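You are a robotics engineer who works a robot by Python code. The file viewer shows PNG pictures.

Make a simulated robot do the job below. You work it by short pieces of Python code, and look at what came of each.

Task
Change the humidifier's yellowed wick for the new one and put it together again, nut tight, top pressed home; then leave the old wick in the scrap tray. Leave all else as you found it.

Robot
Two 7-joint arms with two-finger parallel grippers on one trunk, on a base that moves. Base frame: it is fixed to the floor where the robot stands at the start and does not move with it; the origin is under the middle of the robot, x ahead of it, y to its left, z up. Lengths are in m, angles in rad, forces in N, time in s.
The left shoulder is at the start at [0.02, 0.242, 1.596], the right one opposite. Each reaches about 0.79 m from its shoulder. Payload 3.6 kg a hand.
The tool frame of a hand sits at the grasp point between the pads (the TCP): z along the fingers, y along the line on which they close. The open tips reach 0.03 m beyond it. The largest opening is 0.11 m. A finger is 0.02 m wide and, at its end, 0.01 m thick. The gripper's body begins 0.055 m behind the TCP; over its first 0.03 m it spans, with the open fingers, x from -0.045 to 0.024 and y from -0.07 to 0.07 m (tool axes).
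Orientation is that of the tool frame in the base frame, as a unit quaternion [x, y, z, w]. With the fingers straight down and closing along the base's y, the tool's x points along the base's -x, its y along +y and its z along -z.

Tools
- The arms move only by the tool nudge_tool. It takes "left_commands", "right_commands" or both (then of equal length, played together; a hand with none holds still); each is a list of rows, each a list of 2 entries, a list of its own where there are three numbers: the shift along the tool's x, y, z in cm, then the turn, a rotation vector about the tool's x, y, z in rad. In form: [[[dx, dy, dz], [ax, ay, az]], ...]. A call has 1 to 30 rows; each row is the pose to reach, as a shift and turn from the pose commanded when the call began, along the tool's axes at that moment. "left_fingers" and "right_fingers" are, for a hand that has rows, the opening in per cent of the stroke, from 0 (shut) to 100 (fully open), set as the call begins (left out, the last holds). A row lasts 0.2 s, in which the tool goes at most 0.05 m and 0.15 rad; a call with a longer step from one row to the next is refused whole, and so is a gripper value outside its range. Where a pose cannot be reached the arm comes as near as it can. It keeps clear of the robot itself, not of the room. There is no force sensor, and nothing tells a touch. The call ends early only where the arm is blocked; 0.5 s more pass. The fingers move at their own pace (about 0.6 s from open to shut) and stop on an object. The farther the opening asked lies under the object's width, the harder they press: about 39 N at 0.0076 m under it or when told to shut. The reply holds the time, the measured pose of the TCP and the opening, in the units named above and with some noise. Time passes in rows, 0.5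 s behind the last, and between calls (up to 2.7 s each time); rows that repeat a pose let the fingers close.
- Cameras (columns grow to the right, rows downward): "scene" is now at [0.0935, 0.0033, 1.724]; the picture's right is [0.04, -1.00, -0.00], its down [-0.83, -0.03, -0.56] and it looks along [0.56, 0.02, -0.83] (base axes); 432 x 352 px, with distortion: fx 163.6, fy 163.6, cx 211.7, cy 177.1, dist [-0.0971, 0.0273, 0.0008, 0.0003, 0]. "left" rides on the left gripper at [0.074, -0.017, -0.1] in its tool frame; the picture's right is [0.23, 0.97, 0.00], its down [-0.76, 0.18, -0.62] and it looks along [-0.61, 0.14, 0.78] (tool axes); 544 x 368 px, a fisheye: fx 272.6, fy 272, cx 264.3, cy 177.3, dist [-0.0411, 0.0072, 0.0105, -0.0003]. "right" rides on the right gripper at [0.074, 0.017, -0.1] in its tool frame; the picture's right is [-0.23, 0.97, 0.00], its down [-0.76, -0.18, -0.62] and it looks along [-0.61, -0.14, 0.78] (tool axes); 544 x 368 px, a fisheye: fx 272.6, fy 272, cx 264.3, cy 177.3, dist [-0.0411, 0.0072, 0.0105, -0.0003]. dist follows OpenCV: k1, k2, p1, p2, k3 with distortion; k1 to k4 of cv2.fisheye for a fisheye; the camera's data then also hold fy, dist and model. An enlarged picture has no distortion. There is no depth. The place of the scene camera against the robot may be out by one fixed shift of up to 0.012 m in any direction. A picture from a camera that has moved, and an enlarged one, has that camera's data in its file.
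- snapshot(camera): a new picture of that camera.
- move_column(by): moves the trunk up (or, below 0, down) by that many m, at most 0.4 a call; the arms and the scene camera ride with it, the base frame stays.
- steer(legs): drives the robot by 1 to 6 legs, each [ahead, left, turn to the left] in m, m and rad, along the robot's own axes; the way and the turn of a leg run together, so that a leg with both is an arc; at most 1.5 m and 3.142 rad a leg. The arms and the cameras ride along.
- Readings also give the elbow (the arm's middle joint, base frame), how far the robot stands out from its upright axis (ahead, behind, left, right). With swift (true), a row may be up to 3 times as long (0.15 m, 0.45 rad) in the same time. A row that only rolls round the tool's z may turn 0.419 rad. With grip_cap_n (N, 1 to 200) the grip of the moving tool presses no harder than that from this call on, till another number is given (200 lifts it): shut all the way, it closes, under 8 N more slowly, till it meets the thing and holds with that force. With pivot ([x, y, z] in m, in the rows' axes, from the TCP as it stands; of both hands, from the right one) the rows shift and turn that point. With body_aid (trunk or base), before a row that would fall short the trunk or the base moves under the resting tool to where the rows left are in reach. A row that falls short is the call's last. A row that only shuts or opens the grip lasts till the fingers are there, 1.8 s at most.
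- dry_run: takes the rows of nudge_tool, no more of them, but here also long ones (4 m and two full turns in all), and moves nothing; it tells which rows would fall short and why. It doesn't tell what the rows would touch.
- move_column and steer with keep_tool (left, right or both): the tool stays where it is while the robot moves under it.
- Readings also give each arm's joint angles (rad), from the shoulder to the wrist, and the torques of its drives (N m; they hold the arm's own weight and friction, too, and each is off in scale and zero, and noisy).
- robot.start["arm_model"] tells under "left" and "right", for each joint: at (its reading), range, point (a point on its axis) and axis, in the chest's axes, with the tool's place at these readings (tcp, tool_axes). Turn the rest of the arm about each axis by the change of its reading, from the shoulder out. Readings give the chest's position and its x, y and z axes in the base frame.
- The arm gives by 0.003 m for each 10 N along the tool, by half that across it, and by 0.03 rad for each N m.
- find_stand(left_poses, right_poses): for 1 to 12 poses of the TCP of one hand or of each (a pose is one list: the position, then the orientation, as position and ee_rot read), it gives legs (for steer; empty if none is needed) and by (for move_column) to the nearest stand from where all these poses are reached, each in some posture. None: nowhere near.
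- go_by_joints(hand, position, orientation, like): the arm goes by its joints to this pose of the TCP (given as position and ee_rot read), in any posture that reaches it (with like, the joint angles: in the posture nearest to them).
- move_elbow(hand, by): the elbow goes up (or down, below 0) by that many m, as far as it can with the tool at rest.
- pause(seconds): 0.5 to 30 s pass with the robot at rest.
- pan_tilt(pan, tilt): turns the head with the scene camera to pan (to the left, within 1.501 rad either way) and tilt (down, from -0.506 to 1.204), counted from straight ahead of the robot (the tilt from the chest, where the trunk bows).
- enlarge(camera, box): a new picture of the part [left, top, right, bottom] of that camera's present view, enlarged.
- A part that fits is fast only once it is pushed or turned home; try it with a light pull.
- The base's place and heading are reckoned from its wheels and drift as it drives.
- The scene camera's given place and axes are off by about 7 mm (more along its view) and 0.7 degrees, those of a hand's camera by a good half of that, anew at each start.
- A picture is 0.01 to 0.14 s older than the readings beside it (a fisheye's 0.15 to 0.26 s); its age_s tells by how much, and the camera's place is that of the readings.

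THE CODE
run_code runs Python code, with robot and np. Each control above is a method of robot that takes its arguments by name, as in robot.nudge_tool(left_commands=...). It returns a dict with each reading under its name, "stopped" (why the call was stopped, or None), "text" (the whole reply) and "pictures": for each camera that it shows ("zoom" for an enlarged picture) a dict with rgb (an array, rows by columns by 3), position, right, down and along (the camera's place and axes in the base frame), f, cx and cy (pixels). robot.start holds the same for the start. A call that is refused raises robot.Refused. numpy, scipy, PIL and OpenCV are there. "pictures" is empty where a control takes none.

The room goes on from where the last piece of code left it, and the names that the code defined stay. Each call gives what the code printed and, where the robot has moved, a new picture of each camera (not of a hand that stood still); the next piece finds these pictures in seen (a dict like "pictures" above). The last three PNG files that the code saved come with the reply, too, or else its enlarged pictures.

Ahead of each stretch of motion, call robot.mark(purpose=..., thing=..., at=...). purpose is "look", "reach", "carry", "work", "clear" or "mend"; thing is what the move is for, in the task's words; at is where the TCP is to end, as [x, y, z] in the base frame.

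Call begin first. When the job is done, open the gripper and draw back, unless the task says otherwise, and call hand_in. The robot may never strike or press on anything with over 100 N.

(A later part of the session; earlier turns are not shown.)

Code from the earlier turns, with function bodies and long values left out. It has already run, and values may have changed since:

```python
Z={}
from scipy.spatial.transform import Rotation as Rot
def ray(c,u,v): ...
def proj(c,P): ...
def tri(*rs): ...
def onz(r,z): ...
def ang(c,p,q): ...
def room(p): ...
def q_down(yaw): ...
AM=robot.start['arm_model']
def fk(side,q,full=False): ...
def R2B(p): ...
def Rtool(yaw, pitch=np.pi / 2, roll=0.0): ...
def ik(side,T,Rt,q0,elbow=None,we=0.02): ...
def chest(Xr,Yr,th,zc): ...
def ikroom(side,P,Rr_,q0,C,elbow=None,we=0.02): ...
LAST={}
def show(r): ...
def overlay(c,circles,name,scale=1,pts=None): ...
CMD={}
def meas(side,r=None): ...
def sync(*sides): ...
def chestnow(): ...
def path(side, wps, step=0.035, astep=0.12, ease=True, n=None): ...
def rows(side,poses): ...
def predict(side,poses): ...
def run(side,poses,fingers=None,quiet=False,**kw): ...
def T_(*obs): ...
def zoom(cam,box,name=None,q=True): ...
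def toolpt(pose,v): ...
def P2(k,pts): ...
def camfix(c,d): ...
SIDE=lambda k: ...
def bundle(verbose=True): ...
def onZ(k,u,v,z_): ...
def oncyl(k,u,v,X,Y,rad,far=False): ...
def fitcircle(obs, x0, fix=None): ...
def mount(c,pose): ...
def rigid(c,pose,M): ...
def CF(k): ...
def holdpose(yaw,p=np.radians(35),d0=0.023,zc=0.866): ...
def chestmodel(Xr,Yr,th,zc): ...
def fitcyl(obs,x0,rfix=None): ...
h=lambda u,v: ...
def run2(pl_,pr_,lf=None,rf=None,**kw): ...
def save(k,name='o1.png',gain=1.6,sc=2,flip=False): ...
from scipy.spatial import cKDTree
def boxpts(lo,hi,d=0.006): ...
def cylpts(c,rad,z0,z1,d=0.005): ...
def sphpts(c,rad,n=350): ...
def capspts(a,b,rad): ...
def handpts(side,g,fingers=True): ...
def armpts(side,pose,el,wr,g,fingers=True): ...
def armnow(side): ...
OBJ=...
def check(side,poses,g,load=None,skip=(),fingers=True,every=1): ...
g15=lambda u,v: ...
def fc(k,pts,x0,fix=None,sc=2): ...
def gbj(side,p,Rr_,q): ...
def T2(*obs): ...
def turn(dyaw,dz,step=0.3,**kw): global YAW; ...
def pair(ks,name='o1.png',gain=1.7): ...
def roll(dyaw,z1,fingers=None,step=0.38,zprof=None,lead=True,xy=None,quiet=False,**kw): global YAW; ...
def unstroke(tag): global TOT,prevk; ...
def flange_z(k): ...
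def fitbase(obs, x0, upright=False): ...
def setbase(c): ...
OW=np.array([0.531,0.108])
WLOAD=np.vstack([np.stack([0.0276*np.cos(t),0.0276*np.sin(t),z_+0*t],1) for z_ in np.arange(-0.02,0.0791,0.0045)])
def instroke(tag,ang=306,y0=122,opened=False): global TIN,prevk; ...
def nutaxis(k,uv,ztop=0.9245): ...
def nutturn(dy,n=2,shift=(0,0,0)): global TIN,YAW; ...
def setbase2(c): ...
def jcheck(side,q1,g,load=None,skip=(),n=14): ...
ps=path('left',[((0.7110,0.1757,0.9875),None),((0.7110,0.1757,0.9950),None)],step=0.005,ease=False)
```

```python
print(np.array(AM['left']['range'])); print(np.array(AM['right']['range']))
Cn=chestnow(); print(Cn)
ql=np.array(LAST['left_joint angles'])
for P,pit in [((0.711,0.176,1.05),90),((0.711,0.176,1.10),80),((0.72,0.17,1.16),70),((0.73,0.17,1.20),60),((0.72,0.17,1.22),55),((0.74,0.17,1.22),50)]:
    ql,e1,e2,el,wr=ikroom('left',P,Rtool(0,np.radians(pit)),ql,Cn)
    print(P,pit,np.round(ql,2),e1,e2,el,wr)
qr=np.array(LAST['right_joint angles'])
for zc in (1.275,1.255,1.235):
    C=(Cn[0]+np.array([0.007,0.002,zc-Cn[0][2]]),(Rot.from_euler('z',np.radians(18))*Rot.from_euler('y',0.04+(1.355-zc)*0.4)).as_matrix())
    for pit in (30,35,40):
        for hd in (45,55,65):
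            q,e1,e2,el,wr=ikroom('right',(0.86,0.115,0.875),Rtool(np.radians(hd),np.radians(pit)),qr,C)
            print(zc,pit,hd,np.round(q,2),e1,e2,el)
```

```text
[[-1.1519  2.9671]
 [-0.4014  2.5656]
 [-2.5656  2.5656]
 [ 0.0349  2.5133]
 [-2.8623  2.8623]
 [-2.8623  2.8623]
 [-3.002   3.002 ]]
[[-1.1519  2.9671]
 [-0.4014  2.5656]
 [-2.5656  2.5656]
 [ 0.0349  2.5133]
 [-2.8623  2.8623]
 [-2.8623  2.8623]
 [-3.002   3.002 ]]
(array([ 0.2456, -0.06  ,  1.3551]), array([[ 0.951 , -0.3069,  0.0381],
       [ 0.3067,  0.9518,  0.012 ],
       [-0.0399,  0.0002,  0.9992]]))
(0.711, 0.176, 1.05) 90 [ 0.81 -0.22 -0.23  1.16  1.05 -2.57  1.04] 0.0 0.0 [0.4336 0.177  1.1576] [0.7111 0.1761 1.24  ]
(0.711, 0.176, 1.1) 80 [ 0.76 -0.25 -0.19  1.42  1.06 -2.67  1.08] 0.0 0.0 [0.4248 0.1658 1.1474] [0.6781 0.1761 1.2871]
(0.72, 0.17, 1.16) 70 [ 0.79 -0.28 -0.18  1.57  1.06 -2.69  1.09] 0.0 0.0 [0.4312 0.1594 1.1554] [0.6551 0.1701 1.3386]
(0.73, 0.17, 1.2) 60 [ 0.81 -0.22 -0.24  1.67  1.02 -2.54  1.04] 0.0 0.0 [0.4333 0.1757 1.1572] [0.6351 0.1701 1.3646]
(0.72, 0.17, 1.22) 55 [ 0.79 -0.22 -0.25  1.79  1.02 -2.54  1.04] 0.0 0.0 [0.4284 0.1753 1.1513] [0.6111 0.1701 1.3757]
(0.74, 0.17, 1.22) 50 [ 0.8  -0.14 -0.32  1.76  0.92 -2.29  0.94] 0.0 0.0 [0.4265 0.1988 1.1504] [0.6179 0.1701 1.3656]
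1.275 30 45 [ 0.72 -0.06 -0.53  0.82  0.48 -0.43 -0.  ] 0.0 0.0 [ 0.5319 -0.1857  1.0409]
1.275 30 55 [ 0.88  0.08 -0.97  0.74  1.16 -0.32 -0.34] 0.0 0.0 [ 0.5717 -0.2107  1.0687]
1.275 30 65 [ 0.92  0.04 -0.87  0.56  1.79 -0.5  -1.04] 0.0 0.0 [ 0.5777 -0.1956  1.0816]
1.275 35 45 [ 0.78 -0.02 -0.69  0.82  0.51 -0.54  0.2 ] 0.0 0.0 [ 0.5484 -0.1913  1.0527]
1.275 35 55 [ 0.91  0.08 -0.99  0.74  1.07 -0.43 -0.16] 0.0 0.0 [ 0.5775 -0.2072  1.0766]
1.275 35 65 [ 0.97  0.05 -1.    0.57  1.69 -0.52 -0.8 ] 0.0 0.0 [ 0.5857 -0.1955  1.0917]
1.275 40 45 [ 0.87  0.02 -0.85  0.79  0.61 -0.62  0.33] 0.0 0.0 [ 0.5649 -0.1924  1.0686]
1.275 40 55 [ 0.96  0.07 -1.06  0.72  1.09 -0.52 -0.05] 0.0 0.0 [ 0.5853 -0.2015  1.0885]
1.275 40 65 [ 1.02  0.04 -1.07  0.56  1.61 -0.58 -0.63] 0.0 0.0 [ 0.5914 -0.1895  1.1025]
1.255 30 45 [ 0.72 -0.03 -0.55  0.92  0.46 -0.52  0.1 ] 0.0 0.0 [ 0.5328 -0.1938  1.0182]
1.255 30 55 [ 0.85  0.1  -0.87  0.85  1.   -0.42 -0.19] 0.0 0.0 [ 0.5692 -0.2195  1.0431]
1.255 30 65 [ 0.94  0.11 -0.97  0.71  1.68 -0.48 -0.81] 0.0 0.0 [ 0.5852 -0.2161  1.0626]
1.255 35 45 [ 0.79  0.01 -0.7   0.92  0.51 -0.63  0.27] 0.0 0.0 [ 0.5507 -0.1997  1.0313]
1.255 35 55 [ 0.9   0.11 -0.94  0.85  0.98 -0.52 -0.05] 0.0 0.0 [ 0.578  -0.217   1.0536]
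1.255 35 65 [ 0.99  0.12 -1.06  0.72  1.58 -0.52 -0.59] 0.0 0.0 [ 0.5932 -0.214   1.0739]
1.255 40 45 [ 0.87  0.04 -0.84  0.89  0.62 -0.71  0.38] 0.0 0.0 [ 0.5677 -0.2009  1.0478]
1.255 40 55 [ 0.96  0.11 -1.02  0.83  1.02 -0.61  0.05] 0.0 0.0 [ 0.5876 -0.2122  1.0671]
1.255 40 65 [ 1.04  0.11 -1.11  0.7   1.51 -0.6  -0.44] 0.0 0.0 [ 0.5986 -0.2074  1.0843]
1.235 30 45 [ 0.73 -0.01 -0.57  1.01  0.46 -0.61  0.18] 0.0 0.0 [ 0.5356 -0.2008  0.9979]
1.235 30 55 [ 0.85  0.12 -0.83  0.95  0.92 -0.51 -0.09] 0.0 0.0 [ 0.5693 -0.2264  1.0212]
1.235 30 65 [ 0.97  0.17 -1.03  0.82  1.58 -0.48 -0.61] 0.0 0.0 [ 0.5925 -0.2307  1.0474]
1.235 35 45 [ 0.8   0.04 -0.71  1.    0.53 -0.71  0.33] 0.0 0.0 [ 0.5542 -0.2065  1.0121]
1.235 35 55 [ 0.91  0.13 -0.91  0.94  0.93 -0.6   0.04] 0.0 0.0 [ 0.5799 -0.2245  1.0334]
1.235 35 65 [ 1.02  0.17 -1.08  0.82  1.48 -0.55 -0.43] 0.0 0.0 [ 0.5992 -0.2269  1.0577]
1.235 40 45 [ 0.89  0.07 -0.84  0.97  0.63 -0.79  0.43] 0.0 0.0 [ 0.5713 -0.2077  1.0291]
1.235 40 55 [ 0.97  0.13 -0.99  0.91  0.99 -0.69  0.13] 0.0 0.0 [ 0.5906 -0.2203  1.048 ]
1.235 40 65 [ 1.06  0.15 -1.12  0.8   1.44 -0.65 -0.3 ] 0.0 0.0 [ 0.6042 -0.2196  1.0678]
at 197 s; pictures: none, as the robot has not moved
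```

```python
HB=np.array([0.7108,0.1755])
OBJ['hum']=np.vstack([cylpts(HB,0.0596,0.805,0.935),cylpts(HB,0.045,0.935,0.952),cylpts(HB,0.020,0.952,0.982)])
for k in ('base','stem','stack'): OBJ.pop(k,None)
ps=path('left',[((0.7110,0.1757,0.9865),None)],step=0.004,ease=False)
robot.mark(purpose='work',thing='humidifier top',at=R2B(np.array([0.711,0.1757,0.988])).tolist())
r=run('left',ps)
zoom('right',[230,35,360,175],'r69'); save('r69','o1.png',1.6,1.5)
ps=[CMD['left']]*2+path('left',[((0.714,0.1757,1.02),Rtool(0,np.radians(88))),((0.745,0.174,1.10),Rtool(0,np.radians(72))),((0.75,0.170,1.21),Rtool(0,np.radians(50)))],step=0.035)
check('left',ps,0.075)
d=robot.dry_run(left_commands=rows('left',ps)); print(d['text'])
```

```text
stopped: None t 198.2
  left room [0.7103 0.1748 0.9876] gap 0.0376 elbow [0.4233 0.1993 1.1466] q [0.787, -0.131, -0.382, 1.038, 0.96, -2.22, 0.885] tq [16.29, -3.12, 2.05, 5.27, -0.08, 0.22, -0.2]
  right room [ 0.7137 -0.0362  0.9425] gap 0.1101 elbow [ 0.5438 -0.4086  1.154 ] q [0.644, 0.702, -1.103, 1.536, 1.62, -0.67, -0.588] tq [10.27, 4.12, 7.14, 2.75, 0.26, 0.54, -0.1]
  robot x, y, heading [0.202, -0.122, 0.04]
  stands out [0.586, 0.297, 0.301, 0.5]
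  chest position [0.2192, -0.125, 1.3544]
  chest axes [[0.9985, 0.0378, -0.0389], [-0.0379, 0.9993, 0.0002], [0.0389, 0.0013, 0.9992]]
  head pan, tilt [0.042, 0.974]
  track err mm [-0.7 -0.9  1.1] rad [ 0.    -0.002  0.003]
rows 11 ik err 0 joint margin (np.float64(0.25), 'j2', 3) end q [ 0.81 -0.09 -0.36  1.71  0.91 -2.2   0.93] elbow [0.4262 0.21   1.1519]
{('arm', 'hum'): (0.005, 1)}
every row is in reach
at 198 s; pictures: scene, left, o1.png
```

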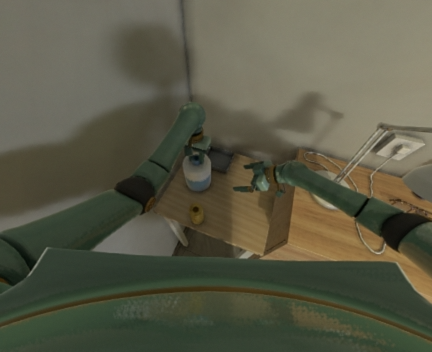

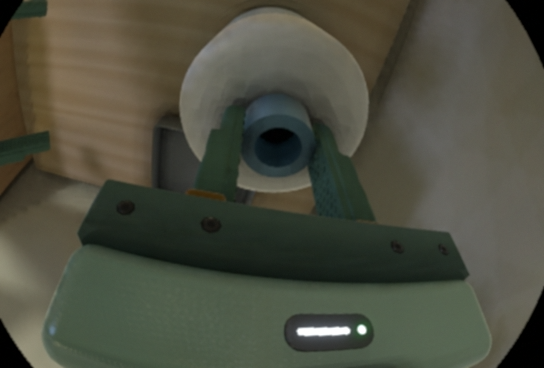

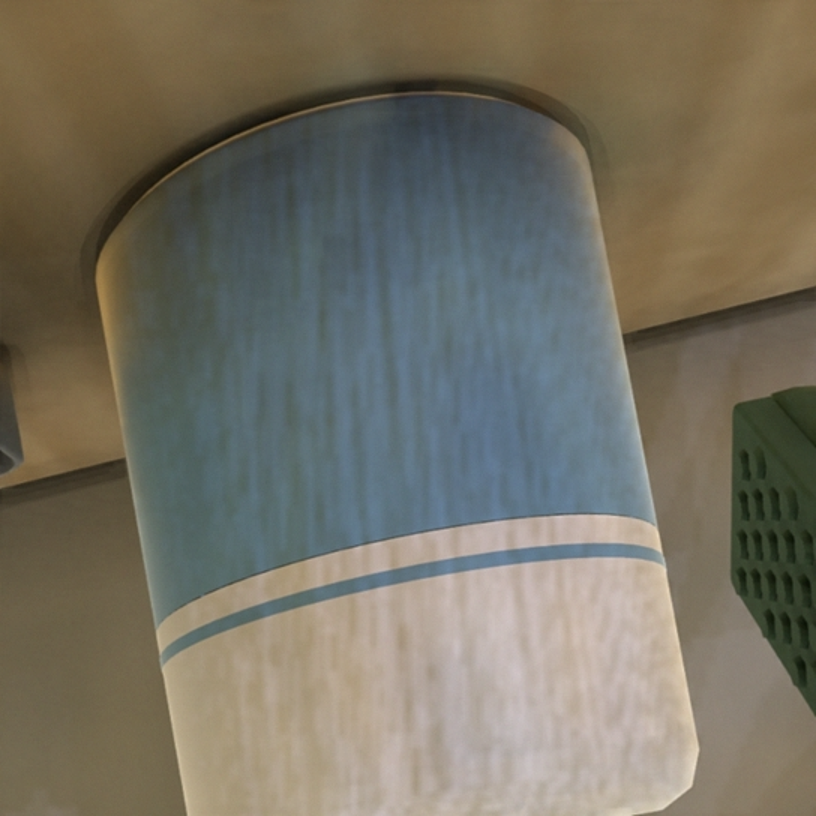

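```python
ps=[CMD['left']]+path('left',[((0.714,0.1757,1.02),Rtool(0,np.radians(88))),((0.745,0.172,1.10),Rtool(0,np.radians(72))),((0.75,0.160,1.21),Rtool(0,np.radians(51)))],step=0.035)
check('left',ps,0.08)
robot.mark(purpose='clear',thing='humidifier top',at=R2B(ps[-1][0]).tolist())
r=run('left',ps,fingers=75)
zoom('right',[215,20,385,235],'r70'); save('r70','o1.png',1.6,1.5)
```

```text
rows 10 ik err 0 joint margin (np.float64(0.25), 'j2', 2) end q [ 0.82 -0.12 -0.37  1.69  0.91 -2.23  0.95] elbow [0.4291 0.2025 1.1542]
{('arm', 'hum'): (0.005, 0)}
stopped: None t 201.0
  left room [0.7501 0.1603 1.2104] gap 0.0822 elbow [0.429  0.1996 1.1514] q [0.817, -0.12, -0.368, 1.7, 0.911, -2.231, 0.958] tq [14.0, -3.66, 1.65, 4.09, 0.03, 0.26, -0.03]
  right room [ 0.7141 -0.036   0.9421] gap 0.1101 elbow [ 0.5438 -0.4086  1.154 ] q [0.644, 0.702, -1.103, 1.538, 1.618, -0.672, -0.586] tq [10.78, 4.42, 6.98, 3.06, 0.2, 0.47, 0.02]
  robot x, y, heading [0.202, -0.122, 0.04]
  stands out [0.603, 0.297, 0.301, 0.5]
  chest position [0.22, -0.1247, 1.355]
  chest axes [[0.9985, 0.0379, -0.0396], [-0.0379, 0.9993, 0.0001], [0.0396, 0.0014, 0.9992]]
  head pan, tilt [0.042, 0.974]
  track err mm [0.1 0.3 0.4] rad [-0.002 -0.003  0.003]
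at 201 s; pictures: scene, left, o1.png
```

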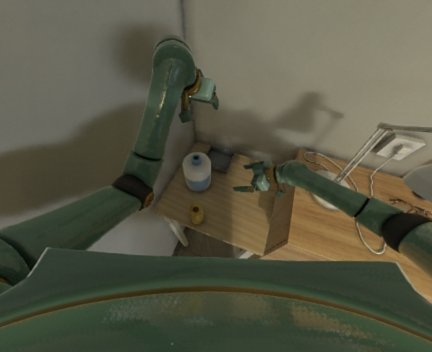

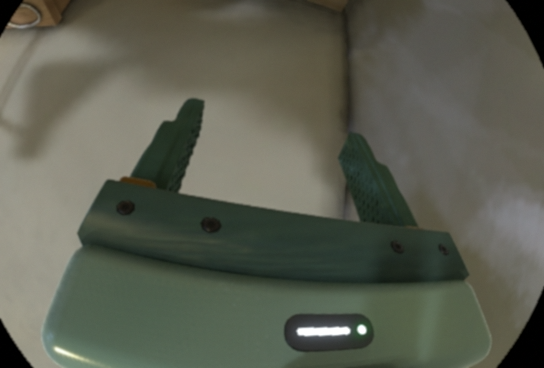

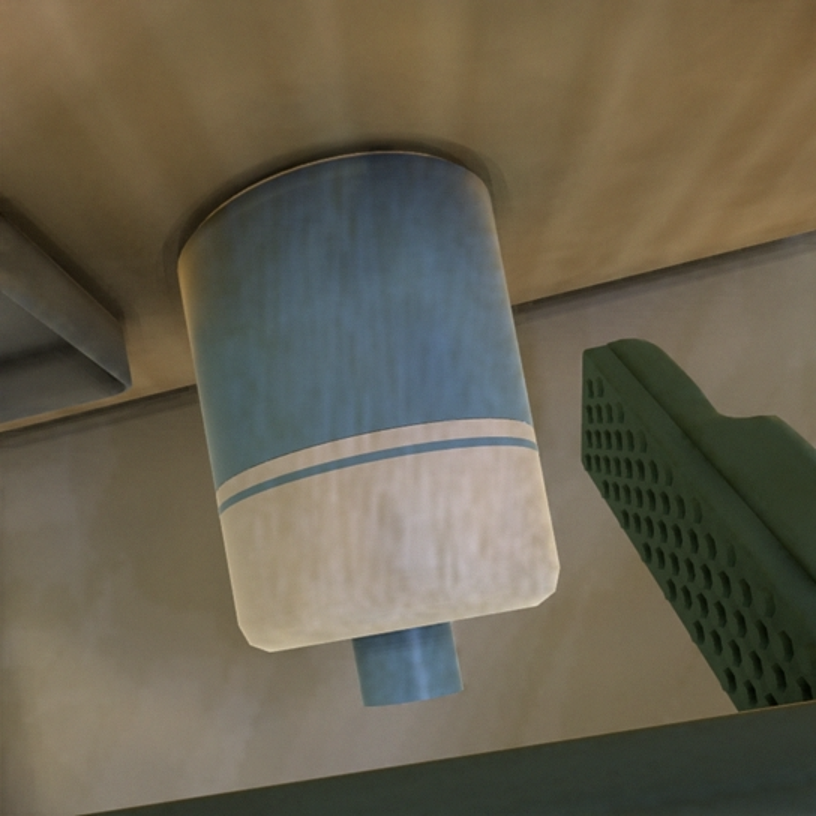

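```python
zoom('scene',[165,140,255,230],'s71'); save('s71','o1.png',1.6,2)
print(Z['s71']['rgb'].shape, {k:Z['s71'][k] for k in ('f','cx','cy')})
print(OW, WLOAD.min(0),WLOAD.max(0))
```

```text
(349, 432, 3) {'f': 625.5, 'cx': 222.6, 'cy': 143.7}
[0.531 0.108] [-0.0276 -0.0276 -0.02  ] [0.0276 0.0276 0.079 ]
at 201 s; pictures: o1.png
```

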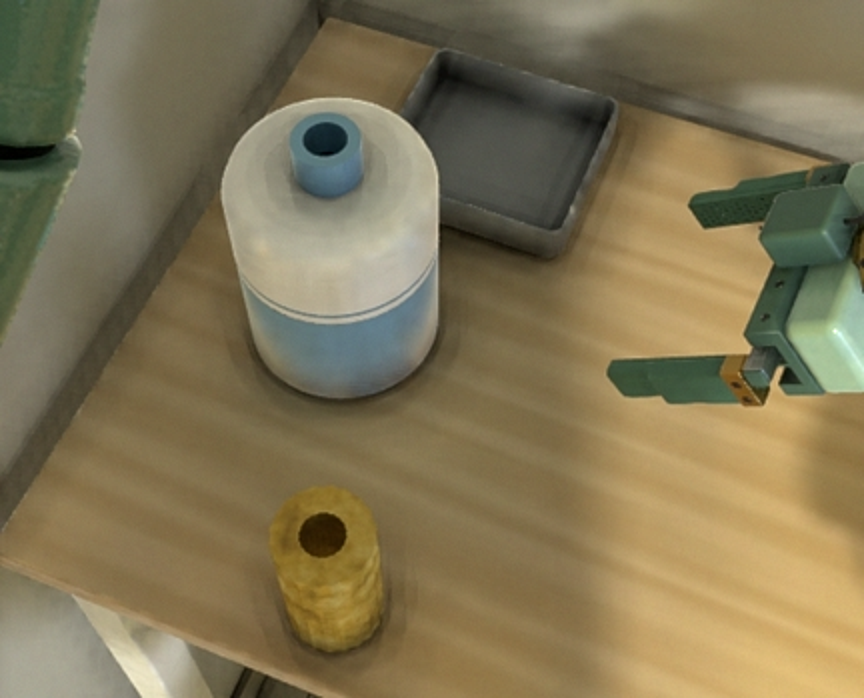

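```python
print('wick',onZ('s71',*h(322,535),0.902))
for z_ in (0.975,0.985,0.995): print('spout',z_,onZ('s71',*h(326,138),z_))
for p in [(441,48),(619,98),(563,232),(441,197)]: print('tray',onZ('s71',*h(*p),0.828))
print('hum base front',fc('s71',[(252,345),(275,378),(305,394),(340,398),(380,389),(415,364),(435,330)],[0.71,0.175,0.805,0.0596],{2:0.805}) if False else '')
```

```text
wick [0.5457 0.1155 0.902 ]
spout 0.975 [0.7274 0.1853 0.975 ]
spout 0.985 [0.7197 0.1811 0.985 ]
spout 0.995 [0.712  0.1769 0.995 ]
tray [0.9488 0.2026 0.828 ]
tray [0.9463 0.068  0.828 ]
tray [0.8201 0.0701 0.828 ]
tray [0.8198 0.1548 0.828 ]
hum base front 
at 201 s; pictures: none, as the robot has not moved
```

```python
robot.mark(purpose='reach',thing='old wick',at=R2B(np.array([0.531,0.108,0.872])).tolist())
r=robot.move_column(by=-0.085,keep_tool='right'); show(r); sync()
print(r['text'][:300])
```

```text
stopped: None t 203.0
  left room [0.7501 0.1602 1.1253] gap 0.0822 elbow [0.4375 0.2012 1.0615] q [0.829, -0.133, -0.367, 1.768, 0.935, -2.302, 1.0] tq [13.37, -3.09, 1.26, 3.8, -0.13, 0.38, -0.18]
  right room [ 0.7141 -0.0362  0.943 ] gap 0.1101 elbow [ 0.5684 -0.4348  1.1056] q [0.78, 0.843, -1.096, 1.84, 1.515, -0.784, -0.23] tq [10.17, 4.15, 7.39, 2.7, 0.22, 0.63, -0.06]
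  robot x, y, heading [0.202, -0.122, 0.04]
  stands out [0.603, 0.297, 0.302, 0.533]
  chest position [0.2342, -0.1236, 1.2694]
  chest axes [[0.9958, 0.0377, -0.0838], [-0.0379, 0.9993, 0.0002], [0.0838, 0.003, 0.9965]]
  head pan, tilt [0.042, 0.974]
time: 203.0
left_position: [0.7655, -0.0488, 1.1253]
left_ee_rot: [0.128, 0.934, -0.047, 0.331]
left_finger_gap: 0.0822
left_joint angles: [0.829, -0.133, -0.367, 1.768, 0.935, -2.302, 1.0]
left_joint torques: [13.37, -3.09, 1.26, 3.8, -0.13, 0.38, -0.18]
left_elbow: [0.4756, 0.0753, 1.0615]
right_p
at 203 s; pictures: scene, left
```

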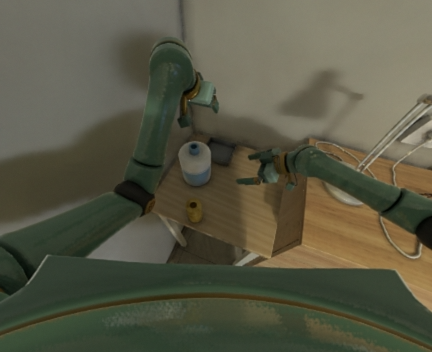

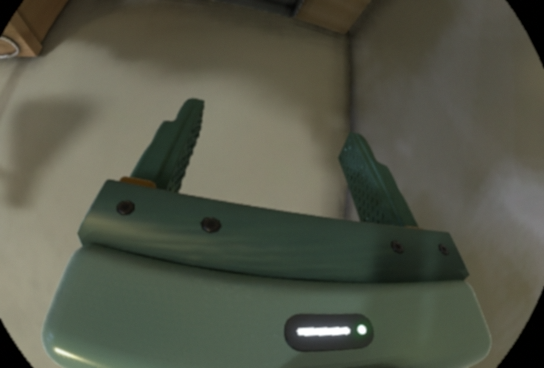

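```python
Cn=chestnow(); print(Cn[0], Cn[0]+Cn[1]@np.array(AM['right']['point'][1]))
qr=np.array(LAST['right_joint angles'])
for pit in (30,36):
  for hd in (55,65,75,85,95):
    Rg=Rtool(np.radians(hd),np.radians(pit))
    G=np.array([0.532,0.108,0.868])
    pre=G-0.085*np.array([np.cos(np.radians(hd)),np.sin(np.radians(hd)),0])+[0,0,0.025]
    ps=path('right',[(pre,Rg),(G,Rg)],step=0.035)
    print('---',pit,hd); check('right',ps,0.11)
```

```text
[ 0.2589 -0.0556  1.2694] [ 0.3515 -0.2795  1.268 ]
--- 30 55
rows 12 ik err 0 joint margin (np.float64(0.31), 'j4', 6) end q [-0.04  0.12 -0.9   1.86 -0.16 -0.81  0.61] elbow [ 0.3368 -0.2981  0.9556]
{('arm', 'lamp'): (0.038, 0), ('arm', 'dresser'): (0.033, 4), ('arm', 'old'): (0.015, 5), ('arm', 'table'): (0.043, 11)}
--- 30 65
rows 11 ik err 0 joint margin (np.float64(0.33), 'j4', 6) end q [ 0.06  0.21 -0.93  1.87  0.11 -0.76  0.41] elbow [ 0.3729 -0.3164  0.9576]
{('arm', 'lamp'): (0.038, 0), ('arm', 'dresser'): (0.033, 5), ('arm', 'old'): (0.015, 10), ('arm', 'table'): (0.025, 10)}
--- 30 75
rows 11 ik err 0 joint margin (np.float64(0.36), 'j4', 6) end q [ 0.18  0.3  -0.99  1.86  0.39 -0.71  0.23] elbow [ 0.4151 -0.3308  0.9655]
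{('arm', 'lamp'): (0.037, 0), ('arm', 'dresser'): (0.019, 10), ('arm', 'old'): (0.016, 10), ('arm', 'table'): (0.025, 10)}
--- 30 85
rows 10 ik err 0 joint margin (np.float64(0.42), 'j4', 5) end q [ 0.32  0.37 -1.08  1.83  0.68 -0.66  0.02] elbow [ 0.4588 -0.3389  0.9797]
{('arm', 'lamp'): (0.037, 0), ('arm', 'dresser'): (0.002, 9), ('arm', 'old'): (0.016, 9), ('arm', 'table'): (0.025, 9), ('arm', 'hum'): (0.06, 9)}
--- 30 95
rows 10 ik err 0 joint margin (np.float64(0.51), 'j4', 5) end q [ 0.47  0.42 -1.18  1.77  1.03 -0.61 -0.26] elbow [ 0.4992 -0.3394  0.9982]
{('arm', 'lamp'): (0.037, 0), ('arm', 'dresser'): (0.011, 9), ('arm', 'old'): (0.016, 9), ('arm', 'table'): (0.025, 9)}
--- 36 55
rows 12 ik err 0 joint margin (np.float64(0.3), 'j4', 6) end q [ 0.07  0.15 -0.99  1.89 -0.03 -1.03  0.74] elbow [ 0.3691 -0.2966  0.9557]
{('arm', 'lamp'): (0.037, 0), ('arm', 'dresser'): (0.028, 4), ('arm', 'old'): (0.014, 11), ('arm', 'table'): (0.041, 11)}
--- 36 65
rows 11 ik err 0 joint margin (np.float64(0.3), 'j4', 6) end q [ 0.15  0.23 -1.01  1.9   0.19 -0.96  0.55] elbow [ 0.4003 -0.3124  0.9603]
{('arm', 'lamp'): (0.037, 0), ('arm', 'dresser'): (0.031, 4), ('arm', 'old'): (0.014, 10), ('arm', 'table'): (0.038, 10)}
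--- 36 75
rows 11 ik err 0 joint margin (np.float64(0.33), 'j4', 6) end q [ 0.26  0.3  -1.05  1.89  0.42 -0.89  0.37] elbow [ 0.4363 -0.3244  0.9697]
{('arm', 'lamp'): (0.037, 0), ('arm', 'dresser'): (0.014, 10), ('arm', 'old'): (0.014, 10), ('arm', 'table'): (0.038, 10)}
--- 36 85
rows 10 ik err 0 joint margin (np.float64(0.39), 'j4', 5) end q [ 0.38  0.36 -1.12  1.85  0.68 -0.82  0.17] elbow [ 0.4733 -0.3311  0.984 ]
{('arm', 'lamp'): (0.037, 0), ('arm', 'dresser'): (0.006, 8), ('arm', 'old'): (0.014, 9), ('arm', 'table'): (0.038, 9), ('arm', 'hum'): (0.06, 9)}
--- 36 95
rows 10 ik err 0 joint margin (np.float64(0.47), 'j4', 5) end q [ 0.51  0.4  -1.2   1.8   0.96 -0.76 -0.07] elbow [ 0.5083 -0.3314  1.0017]
{('arm', 'lamp'): (0.037, 0), ('arm', 'dresser'): (0.017, 9), ('arm', 'old'): (0.015, 9), ('arm', 'table'): (0.038, 9)}
at 203 s; pictures: none, as the robot has not moved
```

```python
def trace(side,poses,q=None,every=2):
    Cn=chestnow(); q=np.array(LAST[side+'_joint angles']) if q is None else q
    td=cKDTree(OBJ['dresser']); th=cKDTree(OBJ['hum']); tl=cKDTree(OBJ['lamp'])
    for i,p_ in enumerate(poses):
        q,e1,e2,el,wr=ikroom(side,p_[0],p_[1],q,Cn)
        P=armpts(side,p_,el,wr,0.08)
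        if i%every==0 or i==len(poses)-1: print(i,np.round(p_[0],3),'el',np.round(el,3),'q',np.round(q,2),e1,'dresser %.3f hum %.3f lamp %.3f'%(td.query(P)[0].min(),th.query(P)[0].min(),tl.query(P)[0].min()))
    return q
print(OBJ['dresser'].min(0),OBJ['dresser'].max(0))
keep=CMD['right']
for pit,hd in ((46,58),(52,58)):
    Rg=Rtool(np.radians(hd),np.radians(pit)); G=np.array([0.532,0.108,0.876])
    pre=G-0.06*np.array([np.cos(np.radians(hd)),np.sin(np.radians(hd)),0])+[0,0,0.06]
    Rt=Rtool(np.radians(50),np.radians(pit))
    ps=path('right',[(pre,Rg),(G,Rg),(G+[0.01,-0.01,0.05],Rg),((0.64,0.04,0.945),Rt),((0.77,0.04,0.945),Rt),((0.862,0.118,0.93),Rt),((0.862,0.118,0.88),Rt)],step=0.035)
    print('---',pit,hd); trace('right',ps)
```

```text
[ 0.495 -0.6    0.85 ] [ 0.95  -0.235  0.935]
--- 46 58
0 [ 0.698 -0.029  0.942] el [ 0.562 -0.436  1.097] q [ 0.75  0.83 -1.09  1.9   1.38 -0.79 -0.08] 0.0 dresser 0.048 hum 0.117 lamp 0.039
2 [ 0.634 -0.001  0.94 ] el [ 0.532 -0.418  1.053] q [ 0.56  0.72 -1.02  2.11  0.94 -1.02  0.44] 0.0 dresser 0.067 hum 0.103 lamp 0.063
4 [0.571 0.026 0.938] el [ 0.491 -0.38   1.006] q [ 0.4   0.54 -1.03  2.24  0.66 -1.34  0.78] 0.0 dresser 0.021 hum 0.106 lamp 0.084
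6 [0.507 0.054 0.936] el [ 0.43  -0.329  0.969] q [ 0.24  0.31 -1.11  2.27  0.41 -1.62  0.98] 0.0 dresser 0.023 hum 0.132 lamp 0.104
8 [0.524 0.095 0.892] el [ 0.44  -0.3    0.968] q [ 0.3   0.24 -1.15  2.02  0.33 -1.44  0.96] 0.0 dresser 0.015 hum 0.095 lamp 0.104
10 [0.541 0.099 0.922] el [ 0.452 -0.289  0.971] q [ 0.34  0.21 -1.1   2.06  0.44 -1.54  0.95] 0.0 dresser 0.006 hum 0.078 lamp 0.103
12 [0.597 0.065 0.937] el [ 0.475 -0.312  0.982] q [ 0.39  0.3  -0.98  2.1   0.55 -1.55  0.95] 0.0 dresser 0.005 hum 0.069 lamp 0.096
14 [0.659 0.04  0.945] el [ 0.501 -0.328  0.997] q [ 0.46  0.37 -0.88  2.04  0.66 -1.5   0.91] 0.0 dresser 0.011 hum 0.049 lamp 0.087
16 [0.729 0.04  0.945] el [ 0.535 -0.321  1.017] q [ 0.59  0.38 -0.83  1.84  0.76 -1.36  0.77] 0.0 dresser 0.032 hum 0.022 lamp 0.076
18 [0.792 0.058 0.941] el [ 0.563 -0.291  1.037] q [ 0.73  0.31 -0.83  1.56  0.82 -1.23  0.61] 0.0 dresser 0.051 hum 0.028 lamp 0.067
20 [0.844 0.103 0.933] el [ 0.585 -0.229  1.066] q [ 0.89  0.15 -0.85  1.16  0.84 -1.06  0.43] 0.0 dresser 0.080 hum 0.027 lamp 0.063
22 [0.862 0.118 0.892] el [ 0.585 -0.194  1.077] q [ 0.94  0.04 -0.87  0.85  0.84 -0.83  0.25] 0.0 dresser 0.096 hum 0.018 lamp 0.066
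23 [0.862 0.118 0.88 ] el [ 0.583 -0.189  1.077] q [ 0.94  0.02 -0.88  0.79  0.84 -0.78  0.21] 0.0 dresser 0.098 hum 0.018 lamp 0.068
--- 52 58
0 [ 0.698 -0.029  0.942] el [ 0.563 -0.435  1.097] q [ 0.76  0.83 -1.09  1.9   1.38 -0.8  -0.07] 0.0 dresser 0.049 hum 0.117 lamp 0.039
2 [ 0.634 -0.001  0.94 ] el [ 0.54  -0.415  1.057] q [ 0.61  0.72 -1.04  2.11  0.97 -1.07  0.48] 0.0 dresser 0.071 hum 0.104 lamp 0.060
4 [0.571 0.026 0.938] el [ 0.509 -0.372  1.013] q [ 0.48  0.53 -1.08  2.23  0.75 -1.44  0.85] 0.0 dresser 0.027 hum 0.107 lamp 0.079
6 [0.507 0.054 0.936] el [ 0.456 -0.314  0.975] q [ 0.34  0.29 -1.15  2.26  0.59 -1.8   1.11] 0.0 dresser 0.009 hum 0.134 lamp 0.100
8 [0.524 0.095 0.892] el [ 0.465 -0.287  0.976] q [ 0.4   0.22 -1.2   2.    0.5  -1.6   1.07] 0.0 dresser 0.005 hum 0.096 lamp 0.100
10 [0.541 0.099 0.922] el [ 0.477 -0.275  0.981] q [ 0.44  0.2  -1.14  2.04  0.61 -1.7   1.07] 0.0 dresser 0.005 hum 0.080 lamp 0.098
12 [0.597 0.065 0.937] el [ 0.499 -0.301  0.992] q [ 0.49  0.29 -1.02  2.07  0.71 -1.71  1.06] 0.0 dresser 0.006 hum 0.071 lamp 0.090
14 [0.659 0.04  0.945] el [ 0.523 -0.319  1.009] q [ 0.55  0.37 -0.92  2.02  0.81 -1.64  1.  ] 0.0 dresser 0.024 hum 0.051 lamp 0.081
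16 [0.729 0.04  0.945] el [ 0.551 -0.312  1.029] q [ 0.67  0.37 -0.87  1.81  0.89 -1.5   0.83] 0.0 dresser 0.043 hum 0.024 lamp 0.070
18 [0.792 0.058 0.941] el [ 0.575 -0.28   1.049] q [ 0.79  0.29 -0.85  1.52  0.93 -1.36  0.65] 0.0 dresser 0.062 hum 0.027 lamp 0.062
20 [0.844 0.103 0.933] el [ 0.594 -0.217  1.079] q [ 0.95  0.12 -0.87  1.09  0.92 -1.18  0.45] 0.0 dresser 0.094 hum 0.031 lamp 0.059
22 [0.862 0.118 0.892] el [ 0.591 -0.179  1.093] q [ 1.    0.   -0.89  0.76  0.91 -0.95  0.25] 0.0 dresser 0.116 hum 0.018 lamp 0.064
23 [0.862 0.118 0.88 ] el [ 0.589 -0.173  1.093] q [ 1.   -0.02 -0.89  0.7   0.91 -0.89  0.21] 0.0 dresser 0.119 hum 0.018 lamp 0.066
at 203 s; pictures: none, as the robot has not moved
```

```python
qr=np.array(LAST['right_joint angles']); Cn=chestnow()
for pit,hd,elb in ((40,80,(0.57,-0.30,1.08)),(40,95,(0.57,-0.30,1.08)),(42,88,(0.58,-0.28,1.12))):
    Rg=Rtool(np.radians(hd),np.radians(pit)); G=np.array([0.532,0.108,0.874])
    pre=G-0.07*np.array([np.cos(np.radians(hd)),np.sin(np.radians(hd)),0])+[0,0,0.045]
    q1,e1,e2,el,wr=ikroom('right',pre,Rg,qr,Cn,elbow=elb,we=0.05)
    q1,e1,e2,el,wr=ikroom('right',pre,Rg,q1,Cn)
    print('=====',pit,hd,np.round(q1,2),e1,e2,el)
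    jcheck('right',q1,0.11,n=8)
    Rt=Rtool(np.radians(52),np.radians(pit)); Rm_=Rtool(np.radians(72),np.radians(pit))
    CMD['right']=(pre,Rg)
    ps=path('right',[(G,Rg),(G+[0.01,-0.01,0.05],Rg),((0.64,0.03,0.945),Rm_),((0.78,0.03,0.945),Rt),((0.866,0.112,0.93),Rt),((0.866,0.112,0.88),Rt)],step=0.035)
    CMD['right']=keep
    trace('right',ps,q1)
```

```text
===== 40 80 [ 0.97  0.63 -1.78  2.22  0.35 -0.93  1.16] 0.0 0.0 [ 0.5959 -0.3703  1.0941]
0 [ 0.7109 -0.0362  0.9426] z-axis [ 0.09  0.76 -0.65] elbow [ 0.566  -0.437   1.1025]
2 [ 0.6613 -0.0112  0.9186] z-axis [ 0.08  0.7  -0.71] elbow [ 0.574  -0.4201  1.098 ]
4 [0.6145 0.0091 0.9069] z-axis [ 0.1   0.67 -0.74] elbow [ 0.5816 -0.4033  1.0951]
6 [0.5682 0.0261 0.9072] z-axis [ 0.13  0.69 -0.71] elbow [ 0.5889 -0.3867  1.0938]
8 [0.5199 0.039  0.919 ] z-axis [ 0.13  0.75 -0.64] elbow [ 0.5959 -0.3703  1.0941]
{('arm', 'lamp'): (0.034, 8), ('arm', 'dresser'): (0.041, 0), ('arm', 'old'): (0.02, 6)}
0 [0.522 0.053 0.91 ] el [ 0.596 -0.356  1.088] q [ 0.97  0.58 -1.77  2.16  0.35 -0.92  1.16] 0.0 dresser 0.083 hum 0.109 lamp 0.037
2 [0.532 0.108 0.876] el [ 0.594 -0.303  1.07 ] q [ 0.95  0.4  -1.77  1.91  0.34 -0.83  1.14] 0.0 dresser 0.071 hum 0.073 lamp 0.048
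4 [0.557 0.088 0.927] el [ 0.616 -0.325  1.106] q [ 1.07  0.5  -1.75  2.06  0.48 -0.9   1.14] 0.0 dresser 0.107 hum 0.061 lamp 0.029
6 [0.612 0.049 0.939] el [ 0.621 -0.367  1.133] q [ 1.14  0.65 -1.74  2.07  0.52 -0.8   1.11] 0.0 dresser 0.117 hum 0.060 lamp 0.013
8 [0.674 0.03  0.945] el [ 0.623 -0.382  1.15 ] q [ 1.19  0.71 -1.71  1.99  0.57 -0.74  1.11] 0.0 dresser 0.115 hum 0.061 lamp 0.005
10 [0.742 0.03  0.945] el [ 0.629 -0.367  1.152] q [ 1.21  0.66 -1.66  1.82  0.61 -0.75  1.17] 0.0 dresser 0.127 hum 0.034 lamp 0.004
12 [0.802 0.051 0.941] el [ 0.64  -0.329  1.155] q [ 1.25  0.54 -1.66  1.56  0.68 -0.69  1.13] 0.0 dresser 0.136 hum 0.040 lamp 0.005
14 [0.85  0.097 0.933] el [ 0.647 -0.26   1.164] q [ 1.32  0.32 -1.75  1.18  0.86 -0.5   0.93] 0.0 dresser 0.158 hum 0.033 lamp 0.008
16 [0.866 0.112 0.892] el [ 0.634 -0.216  1.149] q [ 1.29  0.17 -1.84  0.89  0.99 -0.31  0.75] 0.0 dresser 0.150 hum 0.027 lamp 0.027
17 [0.866 0.112 0.88 ] el [ 0.63  -0.209  1.143] q [ 1.27  0.15 -1.86  0.83  1.01 -0.27  0.72] 0.0 dresser 0.145 hum 0.027 lamp 0.032
===== 40 95 [ 0.9   0.69 -1.57  2.11  0.85 -0.7   0.38] 0.0 0.0 [ 0.5857 -0.3898  1.0914]
0 [ 0.7109 -0.0362  0.9426] z-axis [ 0.09  0.76 -0.65] elbow [ 0.566  -0.437   1.1025]
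2 [ 0.6708 -0.0114  0.9303] z-axis [ 0.05  0.75 -0.66] elbow [ 0.5712 -0.4252  1.0986]
4 [0.6285 0.0096 0.9225] z-axis [ 0.02  0.74 -0.67] elbow [ 0.5762 -0.4133  1.0954]
6 [0.5842 0.0264 0.9188] z-axis [-0.02  0.75 -0.66] elbow [ 0.581  -0.4015  1.093 ]
8 [0.5381 0.0382 0.919 ] z-axis [-0.07  0.76 -0.64] elbow [ 0.5857 -0.3898  1.0914]
{('arm', 'lamp'): (0.035, 4), ('arm', 'dresser'): (0.041, 0), ('arm', 'old'): (0.028, 6)}
0 [0.537 0.053 0.91 ] el [ 0.585 -0.375  1.083] q [ 0.89  0.64 -1.57  2.06  0.84 -0.7   0.38] 0.0 dresser 0.079 hum 0.095 lamp 0.040
2 [0.532 0.108 0.876] el [ 0.579 -0.319  1.056] q [ 0.85  0.44 -1.58  1.84  0.8  -0.67  0.36] 0.0 dresser 0.060 hum 0.074 lamp 0.054
4 [0.557 0.088 0.927] el [ 0.594 -0.344  1.08 ] q [ 0.92  0.54 -1.52  1.99  0.86 -0.78  0.47] 0.0 dresser 0.091 hum 0.060 lamp 0.041
6 [0.612 0.049 0.939] el [ 0.584 -0.382  1.084] q [ 0.87  0.66 -1.4   2.05  0.78 -0.85  0.65] 0.0 dresser 0.096 hum 0.056 lamp 0.039
8 [0.674 0.03  0.945] el [ 0.583 -0.391  1.089] q [ 0.86  0.69 -1.31  1.99  0.75 -0.88  0.77] 0.0 dresser 0.100 hum 0.061 lamp 0.037
10 [0.742 0.03  0.945] el [ 0.592 -0.372  1.09 ] q [ 0.89  0.63 -1.25  1.82  0.75 -0.9   0.83] 0.0 dresser 0.102 hum 0.034 lamp 0.036
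12 [0.802 0.051 0.941] el [ 0.606 -0.332  1.093] q [ 0.96  0.51 -1.24  1.56  0.78 -0.85  0.8 ] 0.0 dresser 0.105 hum 0.040 lamp 0.035
14 [0.85  0.097 0.933] el [ 0.62  -0.265  1.107] q [ 1.07  0.31 -1.28  1.18  0.89 -0.7   0.59] 0.0 dresser 0.120 hum 0.033 lamp 0.036
16 [0.866 0.112 0.892] el [ 0.612 -0.224  1.103] q [ 1.07  0.18 -1.33  0.89  0.97 -0.52  0.39] 0.0 dresser 0.117 hum 0.027 lamp 0.048
17 [0.866 0.112 0.88 ] el [ 0.609 -0.217  1.1  ] q [ 1.07  0.15 -1.34  0.83  0.99 -0.48  0.34] 0.0 dresser 0.114 hum 0.027 lamp 0.050
===== 42 88 [ 1.19  0.62 -1.93  2.17  0.44 -0.74  1.07] 0.0 0.0 [ 0.6255 -0.3585  1.138 ]
0 [ 0.7109 -0.0362  0.9426] z-axis [ 0.09  0.76 -0.65] elbow [ 0.566  -0.437   1.1025]
2 [ 0.6669 -0.0031  0.929 ] z-axis [ 0.07  0.72 -0.69] elbow [ 0.5821 -0.4166  1.106 ]
4 [0.6223 0.021  0.9217] z-axis [ 0.07  0.7  -0.71] elbow [ 0.5976 -0.3965  1.1132]
6 [0.5765 0.0352 0.9189] z-axis [ 0.06  0.72 -0.7 ] elbow [ 0.6121 -0.377   1.1239]
8 [0.5296 0.038  0.919 ] z-axis [ 0.03  0.74 -0.67] elbow [ 0.6255 -0.3585  1.138 ]
{('arm', 'lamp'): (0.01, 8), ('arm', 'dresser'): (0.041, 0), ('arm', 'old'): (0.015, 6)}
0 [0.53  0.052 0.91 ] el [ 0.626 -0.344  1.13 ] q [ 1.17  0.57 -1.93  2.11  0.43 -0.73  1.07] 0.0 dresser 0.104 hum 0.102 lamp 0.016
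2 [0.532 0.108 0.876] el [ 0.62  -0.288  1.106] q [ 1.12  0.38 -1.91  1.88  0.43 -0.68  1.07] 0.0 dresser 0.098 hum 0.074 lamp 0.033
4 [0.557 0.088 0.927] el [ 0.638 -0.312  1.145] q [ 1.25  0.48 -1.89  2.03  0.54 -0.74  1.1 ] 0.0 dresser 0.131 hum 0.060 lamp 0.011
6 [0.612 0.049 0.939] el [ 0.635 -0.356  1.16 ] q [ 1.27  0.63 -1.86  2.06  0.55 -0.75  1.14] 0.0 dresser 0.127 hum 0.058 lamp 0.002
8 [0.674 0.03  0.945] el [ 0.634 -0.372  1.17 ] q [ 1.3   0.68 -1.82  1.99  0.59 -0.74  1.19] 0.0 dresser 0.116 hum 0.061 lamp 0.002
10 [0.742 0.03  0.945] el [ 0.639 -0.359  1.173] q [ 1.31  0.64 -1.78  1.81  0.64 -0.74  1.23] 0.0 dresser 0.128 hum 0.035 lamp 0.002
12 [0.802 0.051 0.941] el [ 0.648 -0.321  1.176] q [ 1.35  0.52 -1.78  1.56  0.72 -0.67  1.19] 0.0 dresser 0.149 hum 0.040 lamp 0.003
14 [0.85  0.097 0.933] el [ 0.652 -0.251  1.184] q [ 1.4   0.3  -1.87  1.17  0.94 -0.47  0.97] 0.0 dresser 0.172 hum 0.034 lamp 0.004
16 [0.866 0.112 0.892] el [ 0.638 -0.207  1.163] q [ 1.35  0.15 -1.97  0.87  1.11 -0.29  0.75] 0.0 dresser 0.162 hum 0.027 lamp 0.025
17 [0.866 0.112 0.88 ] el [ 0.633 -0.2    1.157] q [ 1.33  0.12 -1.99  0.82  1.15 -0.25  0.71] 0.0 dresser 0.157 hum 0.027 lamp 0.030
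at 203 s; pictures: none, as the robot has not moved
```

```python
print(OBJ['lamp'].min(0),OBJ['lamp'].max(0),len(OBJ['lamp']))
L=OBJ['lamp']; m=(L[:,0]<0.68); print(L[m].min(0),L[m].max(0))
for pit,hd,elb in ((40,88,(0.55,-0.39,1.05)),(40,88,(0.565,-0.385,1.065))):
    Rg=Rtool(np.radians(hd),np.radians(pit)); G=np.array([0.532,0.108,0.874])
    pre=G-0.08*np.array([np.cos(np.radians(hd)),np.sin(np.radians(hd)),0])+[0,0,0.04]
    q1,e1,e2,el,wr=ikroom('right',pre,Rg,qr,Cn,elbow=elb,we=0.2)
    q1,e1,e2,el,wr=ikroom('right',pre,Rg,q1,Cn)
    print('=====',pit,hd,np.round(q1,2),e1,e2,el)
    jcheck('right',q1,0.11,n=8)
    Rt=Rtool(np.radians(54),np.radians(pit)); Rm_=Rtool(np.radians(76),np.radians(pit))
    CMD['right']=(pre,Rg)
    ps=path('right',[(G,Rg),(G+[0.01,-0.01,0.04],Rg),((0.64,0.03,0.93),Rm_),((0.78,0.03,0.935),Rt),((0.868,0.112,0.925),Rt),((0.868,0.112,0.88),Rt)],step=0.03)
    CMD['right']=keep
    trace('right',ps,q1)
zoom('scene',[292,70,432,260],'s72'); save('s72','o1.png',1.5,2)
```

```text
[ 0.5052 -0.4249  1.26  ] [ 0.655  -0.2751  1.4   ] 740
[ 0.5052 -0.4249  1.26  ] [ 0.655  -0.2751  1.4   ]
===== 40 88 [ 0.67  0.7  -1.39  2.17  0.71 -0.84  0.49] 0.0 0.0 [ 0.5461 -0.4054  1.0571]
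0 [ 0.7109 -0.0362  0.9426] z-axis [ 0.09  0.76 -0.65] elbow [ 0.566  -0.437   1.1025]
2 [ 0.6652 -0.0182  0.9221] z-axis [ 0.06  0.73 -0.68] elbow [ 0.5623 -0.429   1.0907]
4 [ 0.6196 -0.0016  0.9104] z-axis [ 0.04  0.72 -0.69] elbow [ 0.5577 -0.421   1.0792]
6 [0.5742 0.0139 0.9077] z-axis [ 0.04  0.73 -0.68] elbow [ 0.5523 -0.4131  1.0679]
8 [0.5292 0.028  0.914 ] z-axis [ 0.03  0.77 -0.64] elbow [ 0.5461 -0.4054  1.0571]
{('arm', 'lamp'): (0.036, 0), ('arm', 'dresser'): (0.041, 0), ('arm', 'old'): (0.036, 6)}
0 [0.53  0.041 0.908] el [ 0.547 -0.393  1.05 ] q [ 0.67  0.66 -1.4   2.13  0.7  -0.84  0.49] 0.0 dresser 0.063 hum 0.109 lamp 0.060
2 [0.531 0.092 0.882] el [ 0.546 -0.342  1.03 ] q [ 0.68  0.48 -1.41  1.94  0.68 -0.82  0.47] 0.0 dresser 0.043 hum 0.081 lamp 0.069
4 [0.541 0.099 0.91 ] el [ 0.56  -0.335  1.04 ] q [ 0.74  0.47 -1.4   1.98  0.76 -0.89  0.5 ] 0.0 dresser 0.054 hum 0.069 lamp 0.062
6 [0.585 0.068 0.921] el [ 0.566 -0.366  1.057] q [ 0.76  0.58 -1.34  2.01  0.79 -0.87  0.52] 0.0 dresser 0.071 hum 0.052 lamp 0.054
8 [0.632 0.036 0.929] el [ 0.57  -0.393  1.074] q [ 0.78  0.68 -1.3   2.01  0.82 -0.82  0.53] 0.0 dresser 0.084 hum 0.065 lamp 0.046
10 [0.687 0.03  0.932] el [ 0.575 -0.388  1.077] q [ 0.8   0.67 -1.24  1.91  0.82 -0.83  0.6 ] 0.0 dresser 0.087 hum 0.056 lamp 0.044
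12 [0.744 0.03  0.934] el [ 0.582 -0.371  1.076] q [ 0.83  0.61 -1.18  1.77  0.79 -0.86  0.68] 0.0 dresser 0.089 hum 0.035 lamp 0.044
14 [0.795 0.044 0.933] el [ 0.594 -0.338  1.079] q [ 0.89  0.52 -1.16  1.58  0.8  -0.85  0.68] 0.0 dresser 0.092 hum 0.040 lamp 0.042
16 [0.836 0.083 0.929] el [ 0.609 -0.285  1.09 ] q [ 0.99  0.36 -1.19  1.28  0.89 -0.75  0.52] 0.0 dresser 0.104 hum 0.041 lamp 0.041
18 [0.868 0.112 0.911] el [ 0.612 -0.23   1.101] q [ 1.06  0.19 -1.22  0.94  1.03 -0.6   0.28] 0.0 dresser 0.115 hum 0.031 lamp 0.047
20 [0.868 0.112 0.88 ] el [ 0.604 -0.214  1.095] q [ 1.04  0.14 -1.24  0.8   1.08 -0.5   0.15] 0.0 dresser 0.109 hum 0.030 lamp 0.053
===== 40 88 [ 0.77  0.71 -1.51  2.17  0.65 -0.8   0.59] 0.0 0.0 [ 0.5629 -0.4021  1.0719]
0 [ 0.7109 -0.0362  0.9426] z-axis [ 0.09  0.76 -0.65] elbow [ 0.566  -0.437   1.1025]
2 [ 0.6666 -0.0172  0.9228] z-axis [ 0.07  0.73 -0.68] elbow [ 0.5658 -0.4281  1.0943]
4 [ 0.6218 -0.0002  0.9114] z-axis [ 0.05  0.72 -0.69] elbow [ 0.5653 -0.4194  1.0865]
6 [0.576  0.015  0.9085] z-axis [ 0.04  0.73 -0.68] elbow [ 0.5643 -0.4107  1.079 ]
8 [0.5292 0.028  0.914 ] z-axis [ 0.03  0.77 -0.64] elbow [ 0.5629 -0.4021  1.0719]
{('arm', 'lamp'): (0.036, 0), ('arm', 'dresser'): (0.041, 0), ('arm', 'old'): (0.034, 6)}
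0 [0.53  0.041 0.908] el [ 0.564 -0.389  1.065] q [ 0.77  0.67 -1.51  2.13  0.64 -0.8   0.59] 0.0 dresser 0.068 hum 0.109 lamp 0.051
2 [0.531 0.092 0.882] el [ 0.563 -0.338  1.044] q [ 0.76  0.49 -1.52  1.94  0.63 -0.78  0.58] 0.0 dresser 0.053 hum 0.081 lamp 0.060
4 [0.541 0.099 0.91 ] el [ 0.577 -0.332  1.057] q [ 0.83  0.48 -1.5   1.98  0.71 -0.84  0.6 ] 0.0 dresser 0.071 hum 0.069 lamp 0.054
6 [0.585 0.068 0.921] el [ 0.583 -0.364  1.074] q [ 0.86  0.6  -1.46  2.01  0.74 -0.81  0.62] 0.0 dresser 0.083 hum 0.052 lamp 0.044
8 [0.632 0.036 0.929] el [ 0.585 -0.392  1.092] q [ 0.88  0.7  -1.42  2.01  0.77 -0.77  0.62] 0.0 dresser 0.091 hum 0.065 lamp 0.036
10 [0.687 0.03  0.932] el [ 0.589 -0.389  1.095] q [ 0.9   0.69 -1.36  1.91  0.77 -0.78  0.69] 0.0 dresser 0.095 hum 0.056 lamp 0.034
12 [0.744 0.03  0.934] el [ 0.595 -0.373  1.094] q [ 0.92  0.64 -1.3   1.77  0.76 -0.81  0.77] 0.0 dresser 0.097 hum 0.035 lamp 0.034
14 [0.795 0.044 0.933] el [ 0.606 -0.341  1.096] q [ 0.97  0.54 -1.28  1.58  0.78 -0.8   0.77] 0.0 dresser 0.102 hum 0.040 lamp 0.033
16 [0.836 0.083 0.929] el [ 0.62  -0.287  1.106] q [ 1.06  0.38 -1.32  1.28  0.89 -0.69  0.61] 0.0 dresser 0.114 hum 0.041 lamp 0.033
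18 [0.868 0.112 0.911] el [ 0.62  -0.232  1.114] q [ 1.12  0.21 -1.36  0.94  1.06 -0.54  0.35] 0.0 dresser 0.128 hum 0.031 lamp 0.040
20 [0.868 0.112 0.88 ] el [ 0.611 -0.215  1.105] q [ 1.09  0.15 -1.38  0.8   1.13 -0.44  0.21] 0.0 dresser 0.120 hum 0.030 lamp 0.048
at 203 s; pictures: o1.png
```

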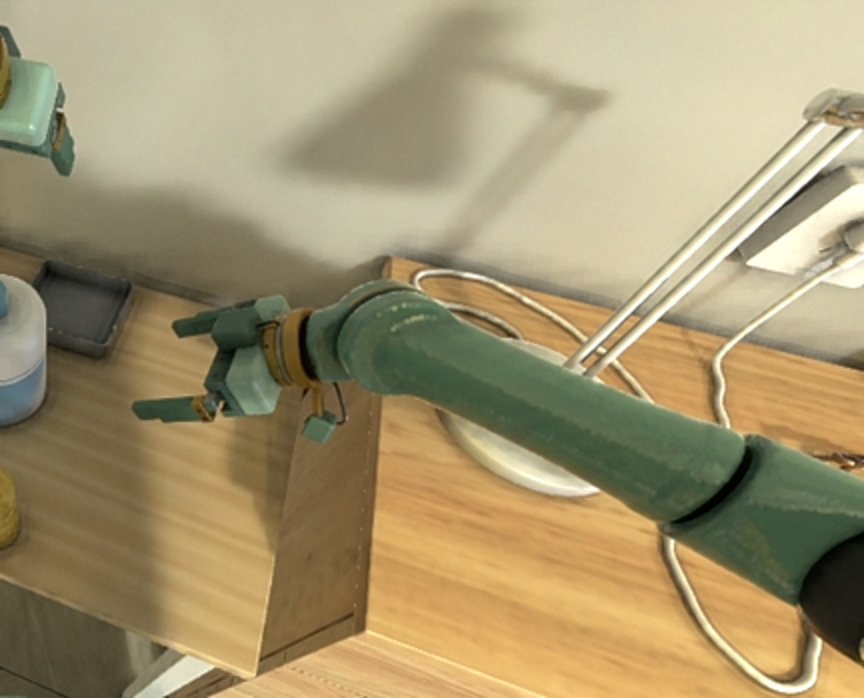

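```python
pit,hd,elb=(40,88,(0.55,-0.39,1.052))
Rg=Rtool(np.radians(hd),np.radians(pit)); G=np.array([0.532,0.108,0.874])
pre=G-0.08*np.array([np.cos(np.radians(hd)),np.sin(np.radians(hd)),0])+[0,0,0.04]
q1,e1,e2,el,wr=ikroom('right',pre,Rg,qr,Cn,elbow=elb,we=0.2)
q1,e1,e2,el,wr=ikroom('right',pre,Rg,q1,Cn)
robot.mark(purpose='reach',thing='old wick',at=R2B(G).tolist())
r=gbj('right',pre,Rg,q1)
zoom('right',[150,10,400,260],'r73'); save('r73','o1.png',1.6,1.5)
zoom('scene',[165,150,255,240],'s73'); save('s73','o2.png',1.6,2)
```

```text
stopped: None t 205.1
  left room [0.7512 0.1592 1.1254] gap 0.0822 elbow [0.4362 0.2043 1.0606] q [0.827, -0.131, -0.368, 1.768, 0.934, -2.3, 1.0] tq [13.78, -3.59, 1.78, 3.79, 0.02, 0.28, -0.1]
  right room [0.5289 0.0287 0.9133] gap 0.1101 elbow [ 0.544  -0.4031  1.056 ] q [0.66, 0.7, -1.384, 2.176, 0.717, -0.85, 0.48] tq [6.47, 1.94, 5.75, 4.37, -0.2, 0.68, -0.05]
  robot x, y, heading [0.202, -0.122, 0.04]
  stands out [0.603, 0.297, 0.302, 0.487]
  chest position [0.2341, -0.1235, 1.2695]
  chest axes [[0.9958, 0.0377, -0.0837], [-0.0379, 0.9993, 0.0001], [0.0836, 0.0031, 0.9965]]
  head pan, tilt [0.042, 0.974]
  track err mm [-0.3  0.6 -0.7] [-0.004  0.002  0.001]
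at 205 s; pictures: scene, right, o1.png, o2.png
```

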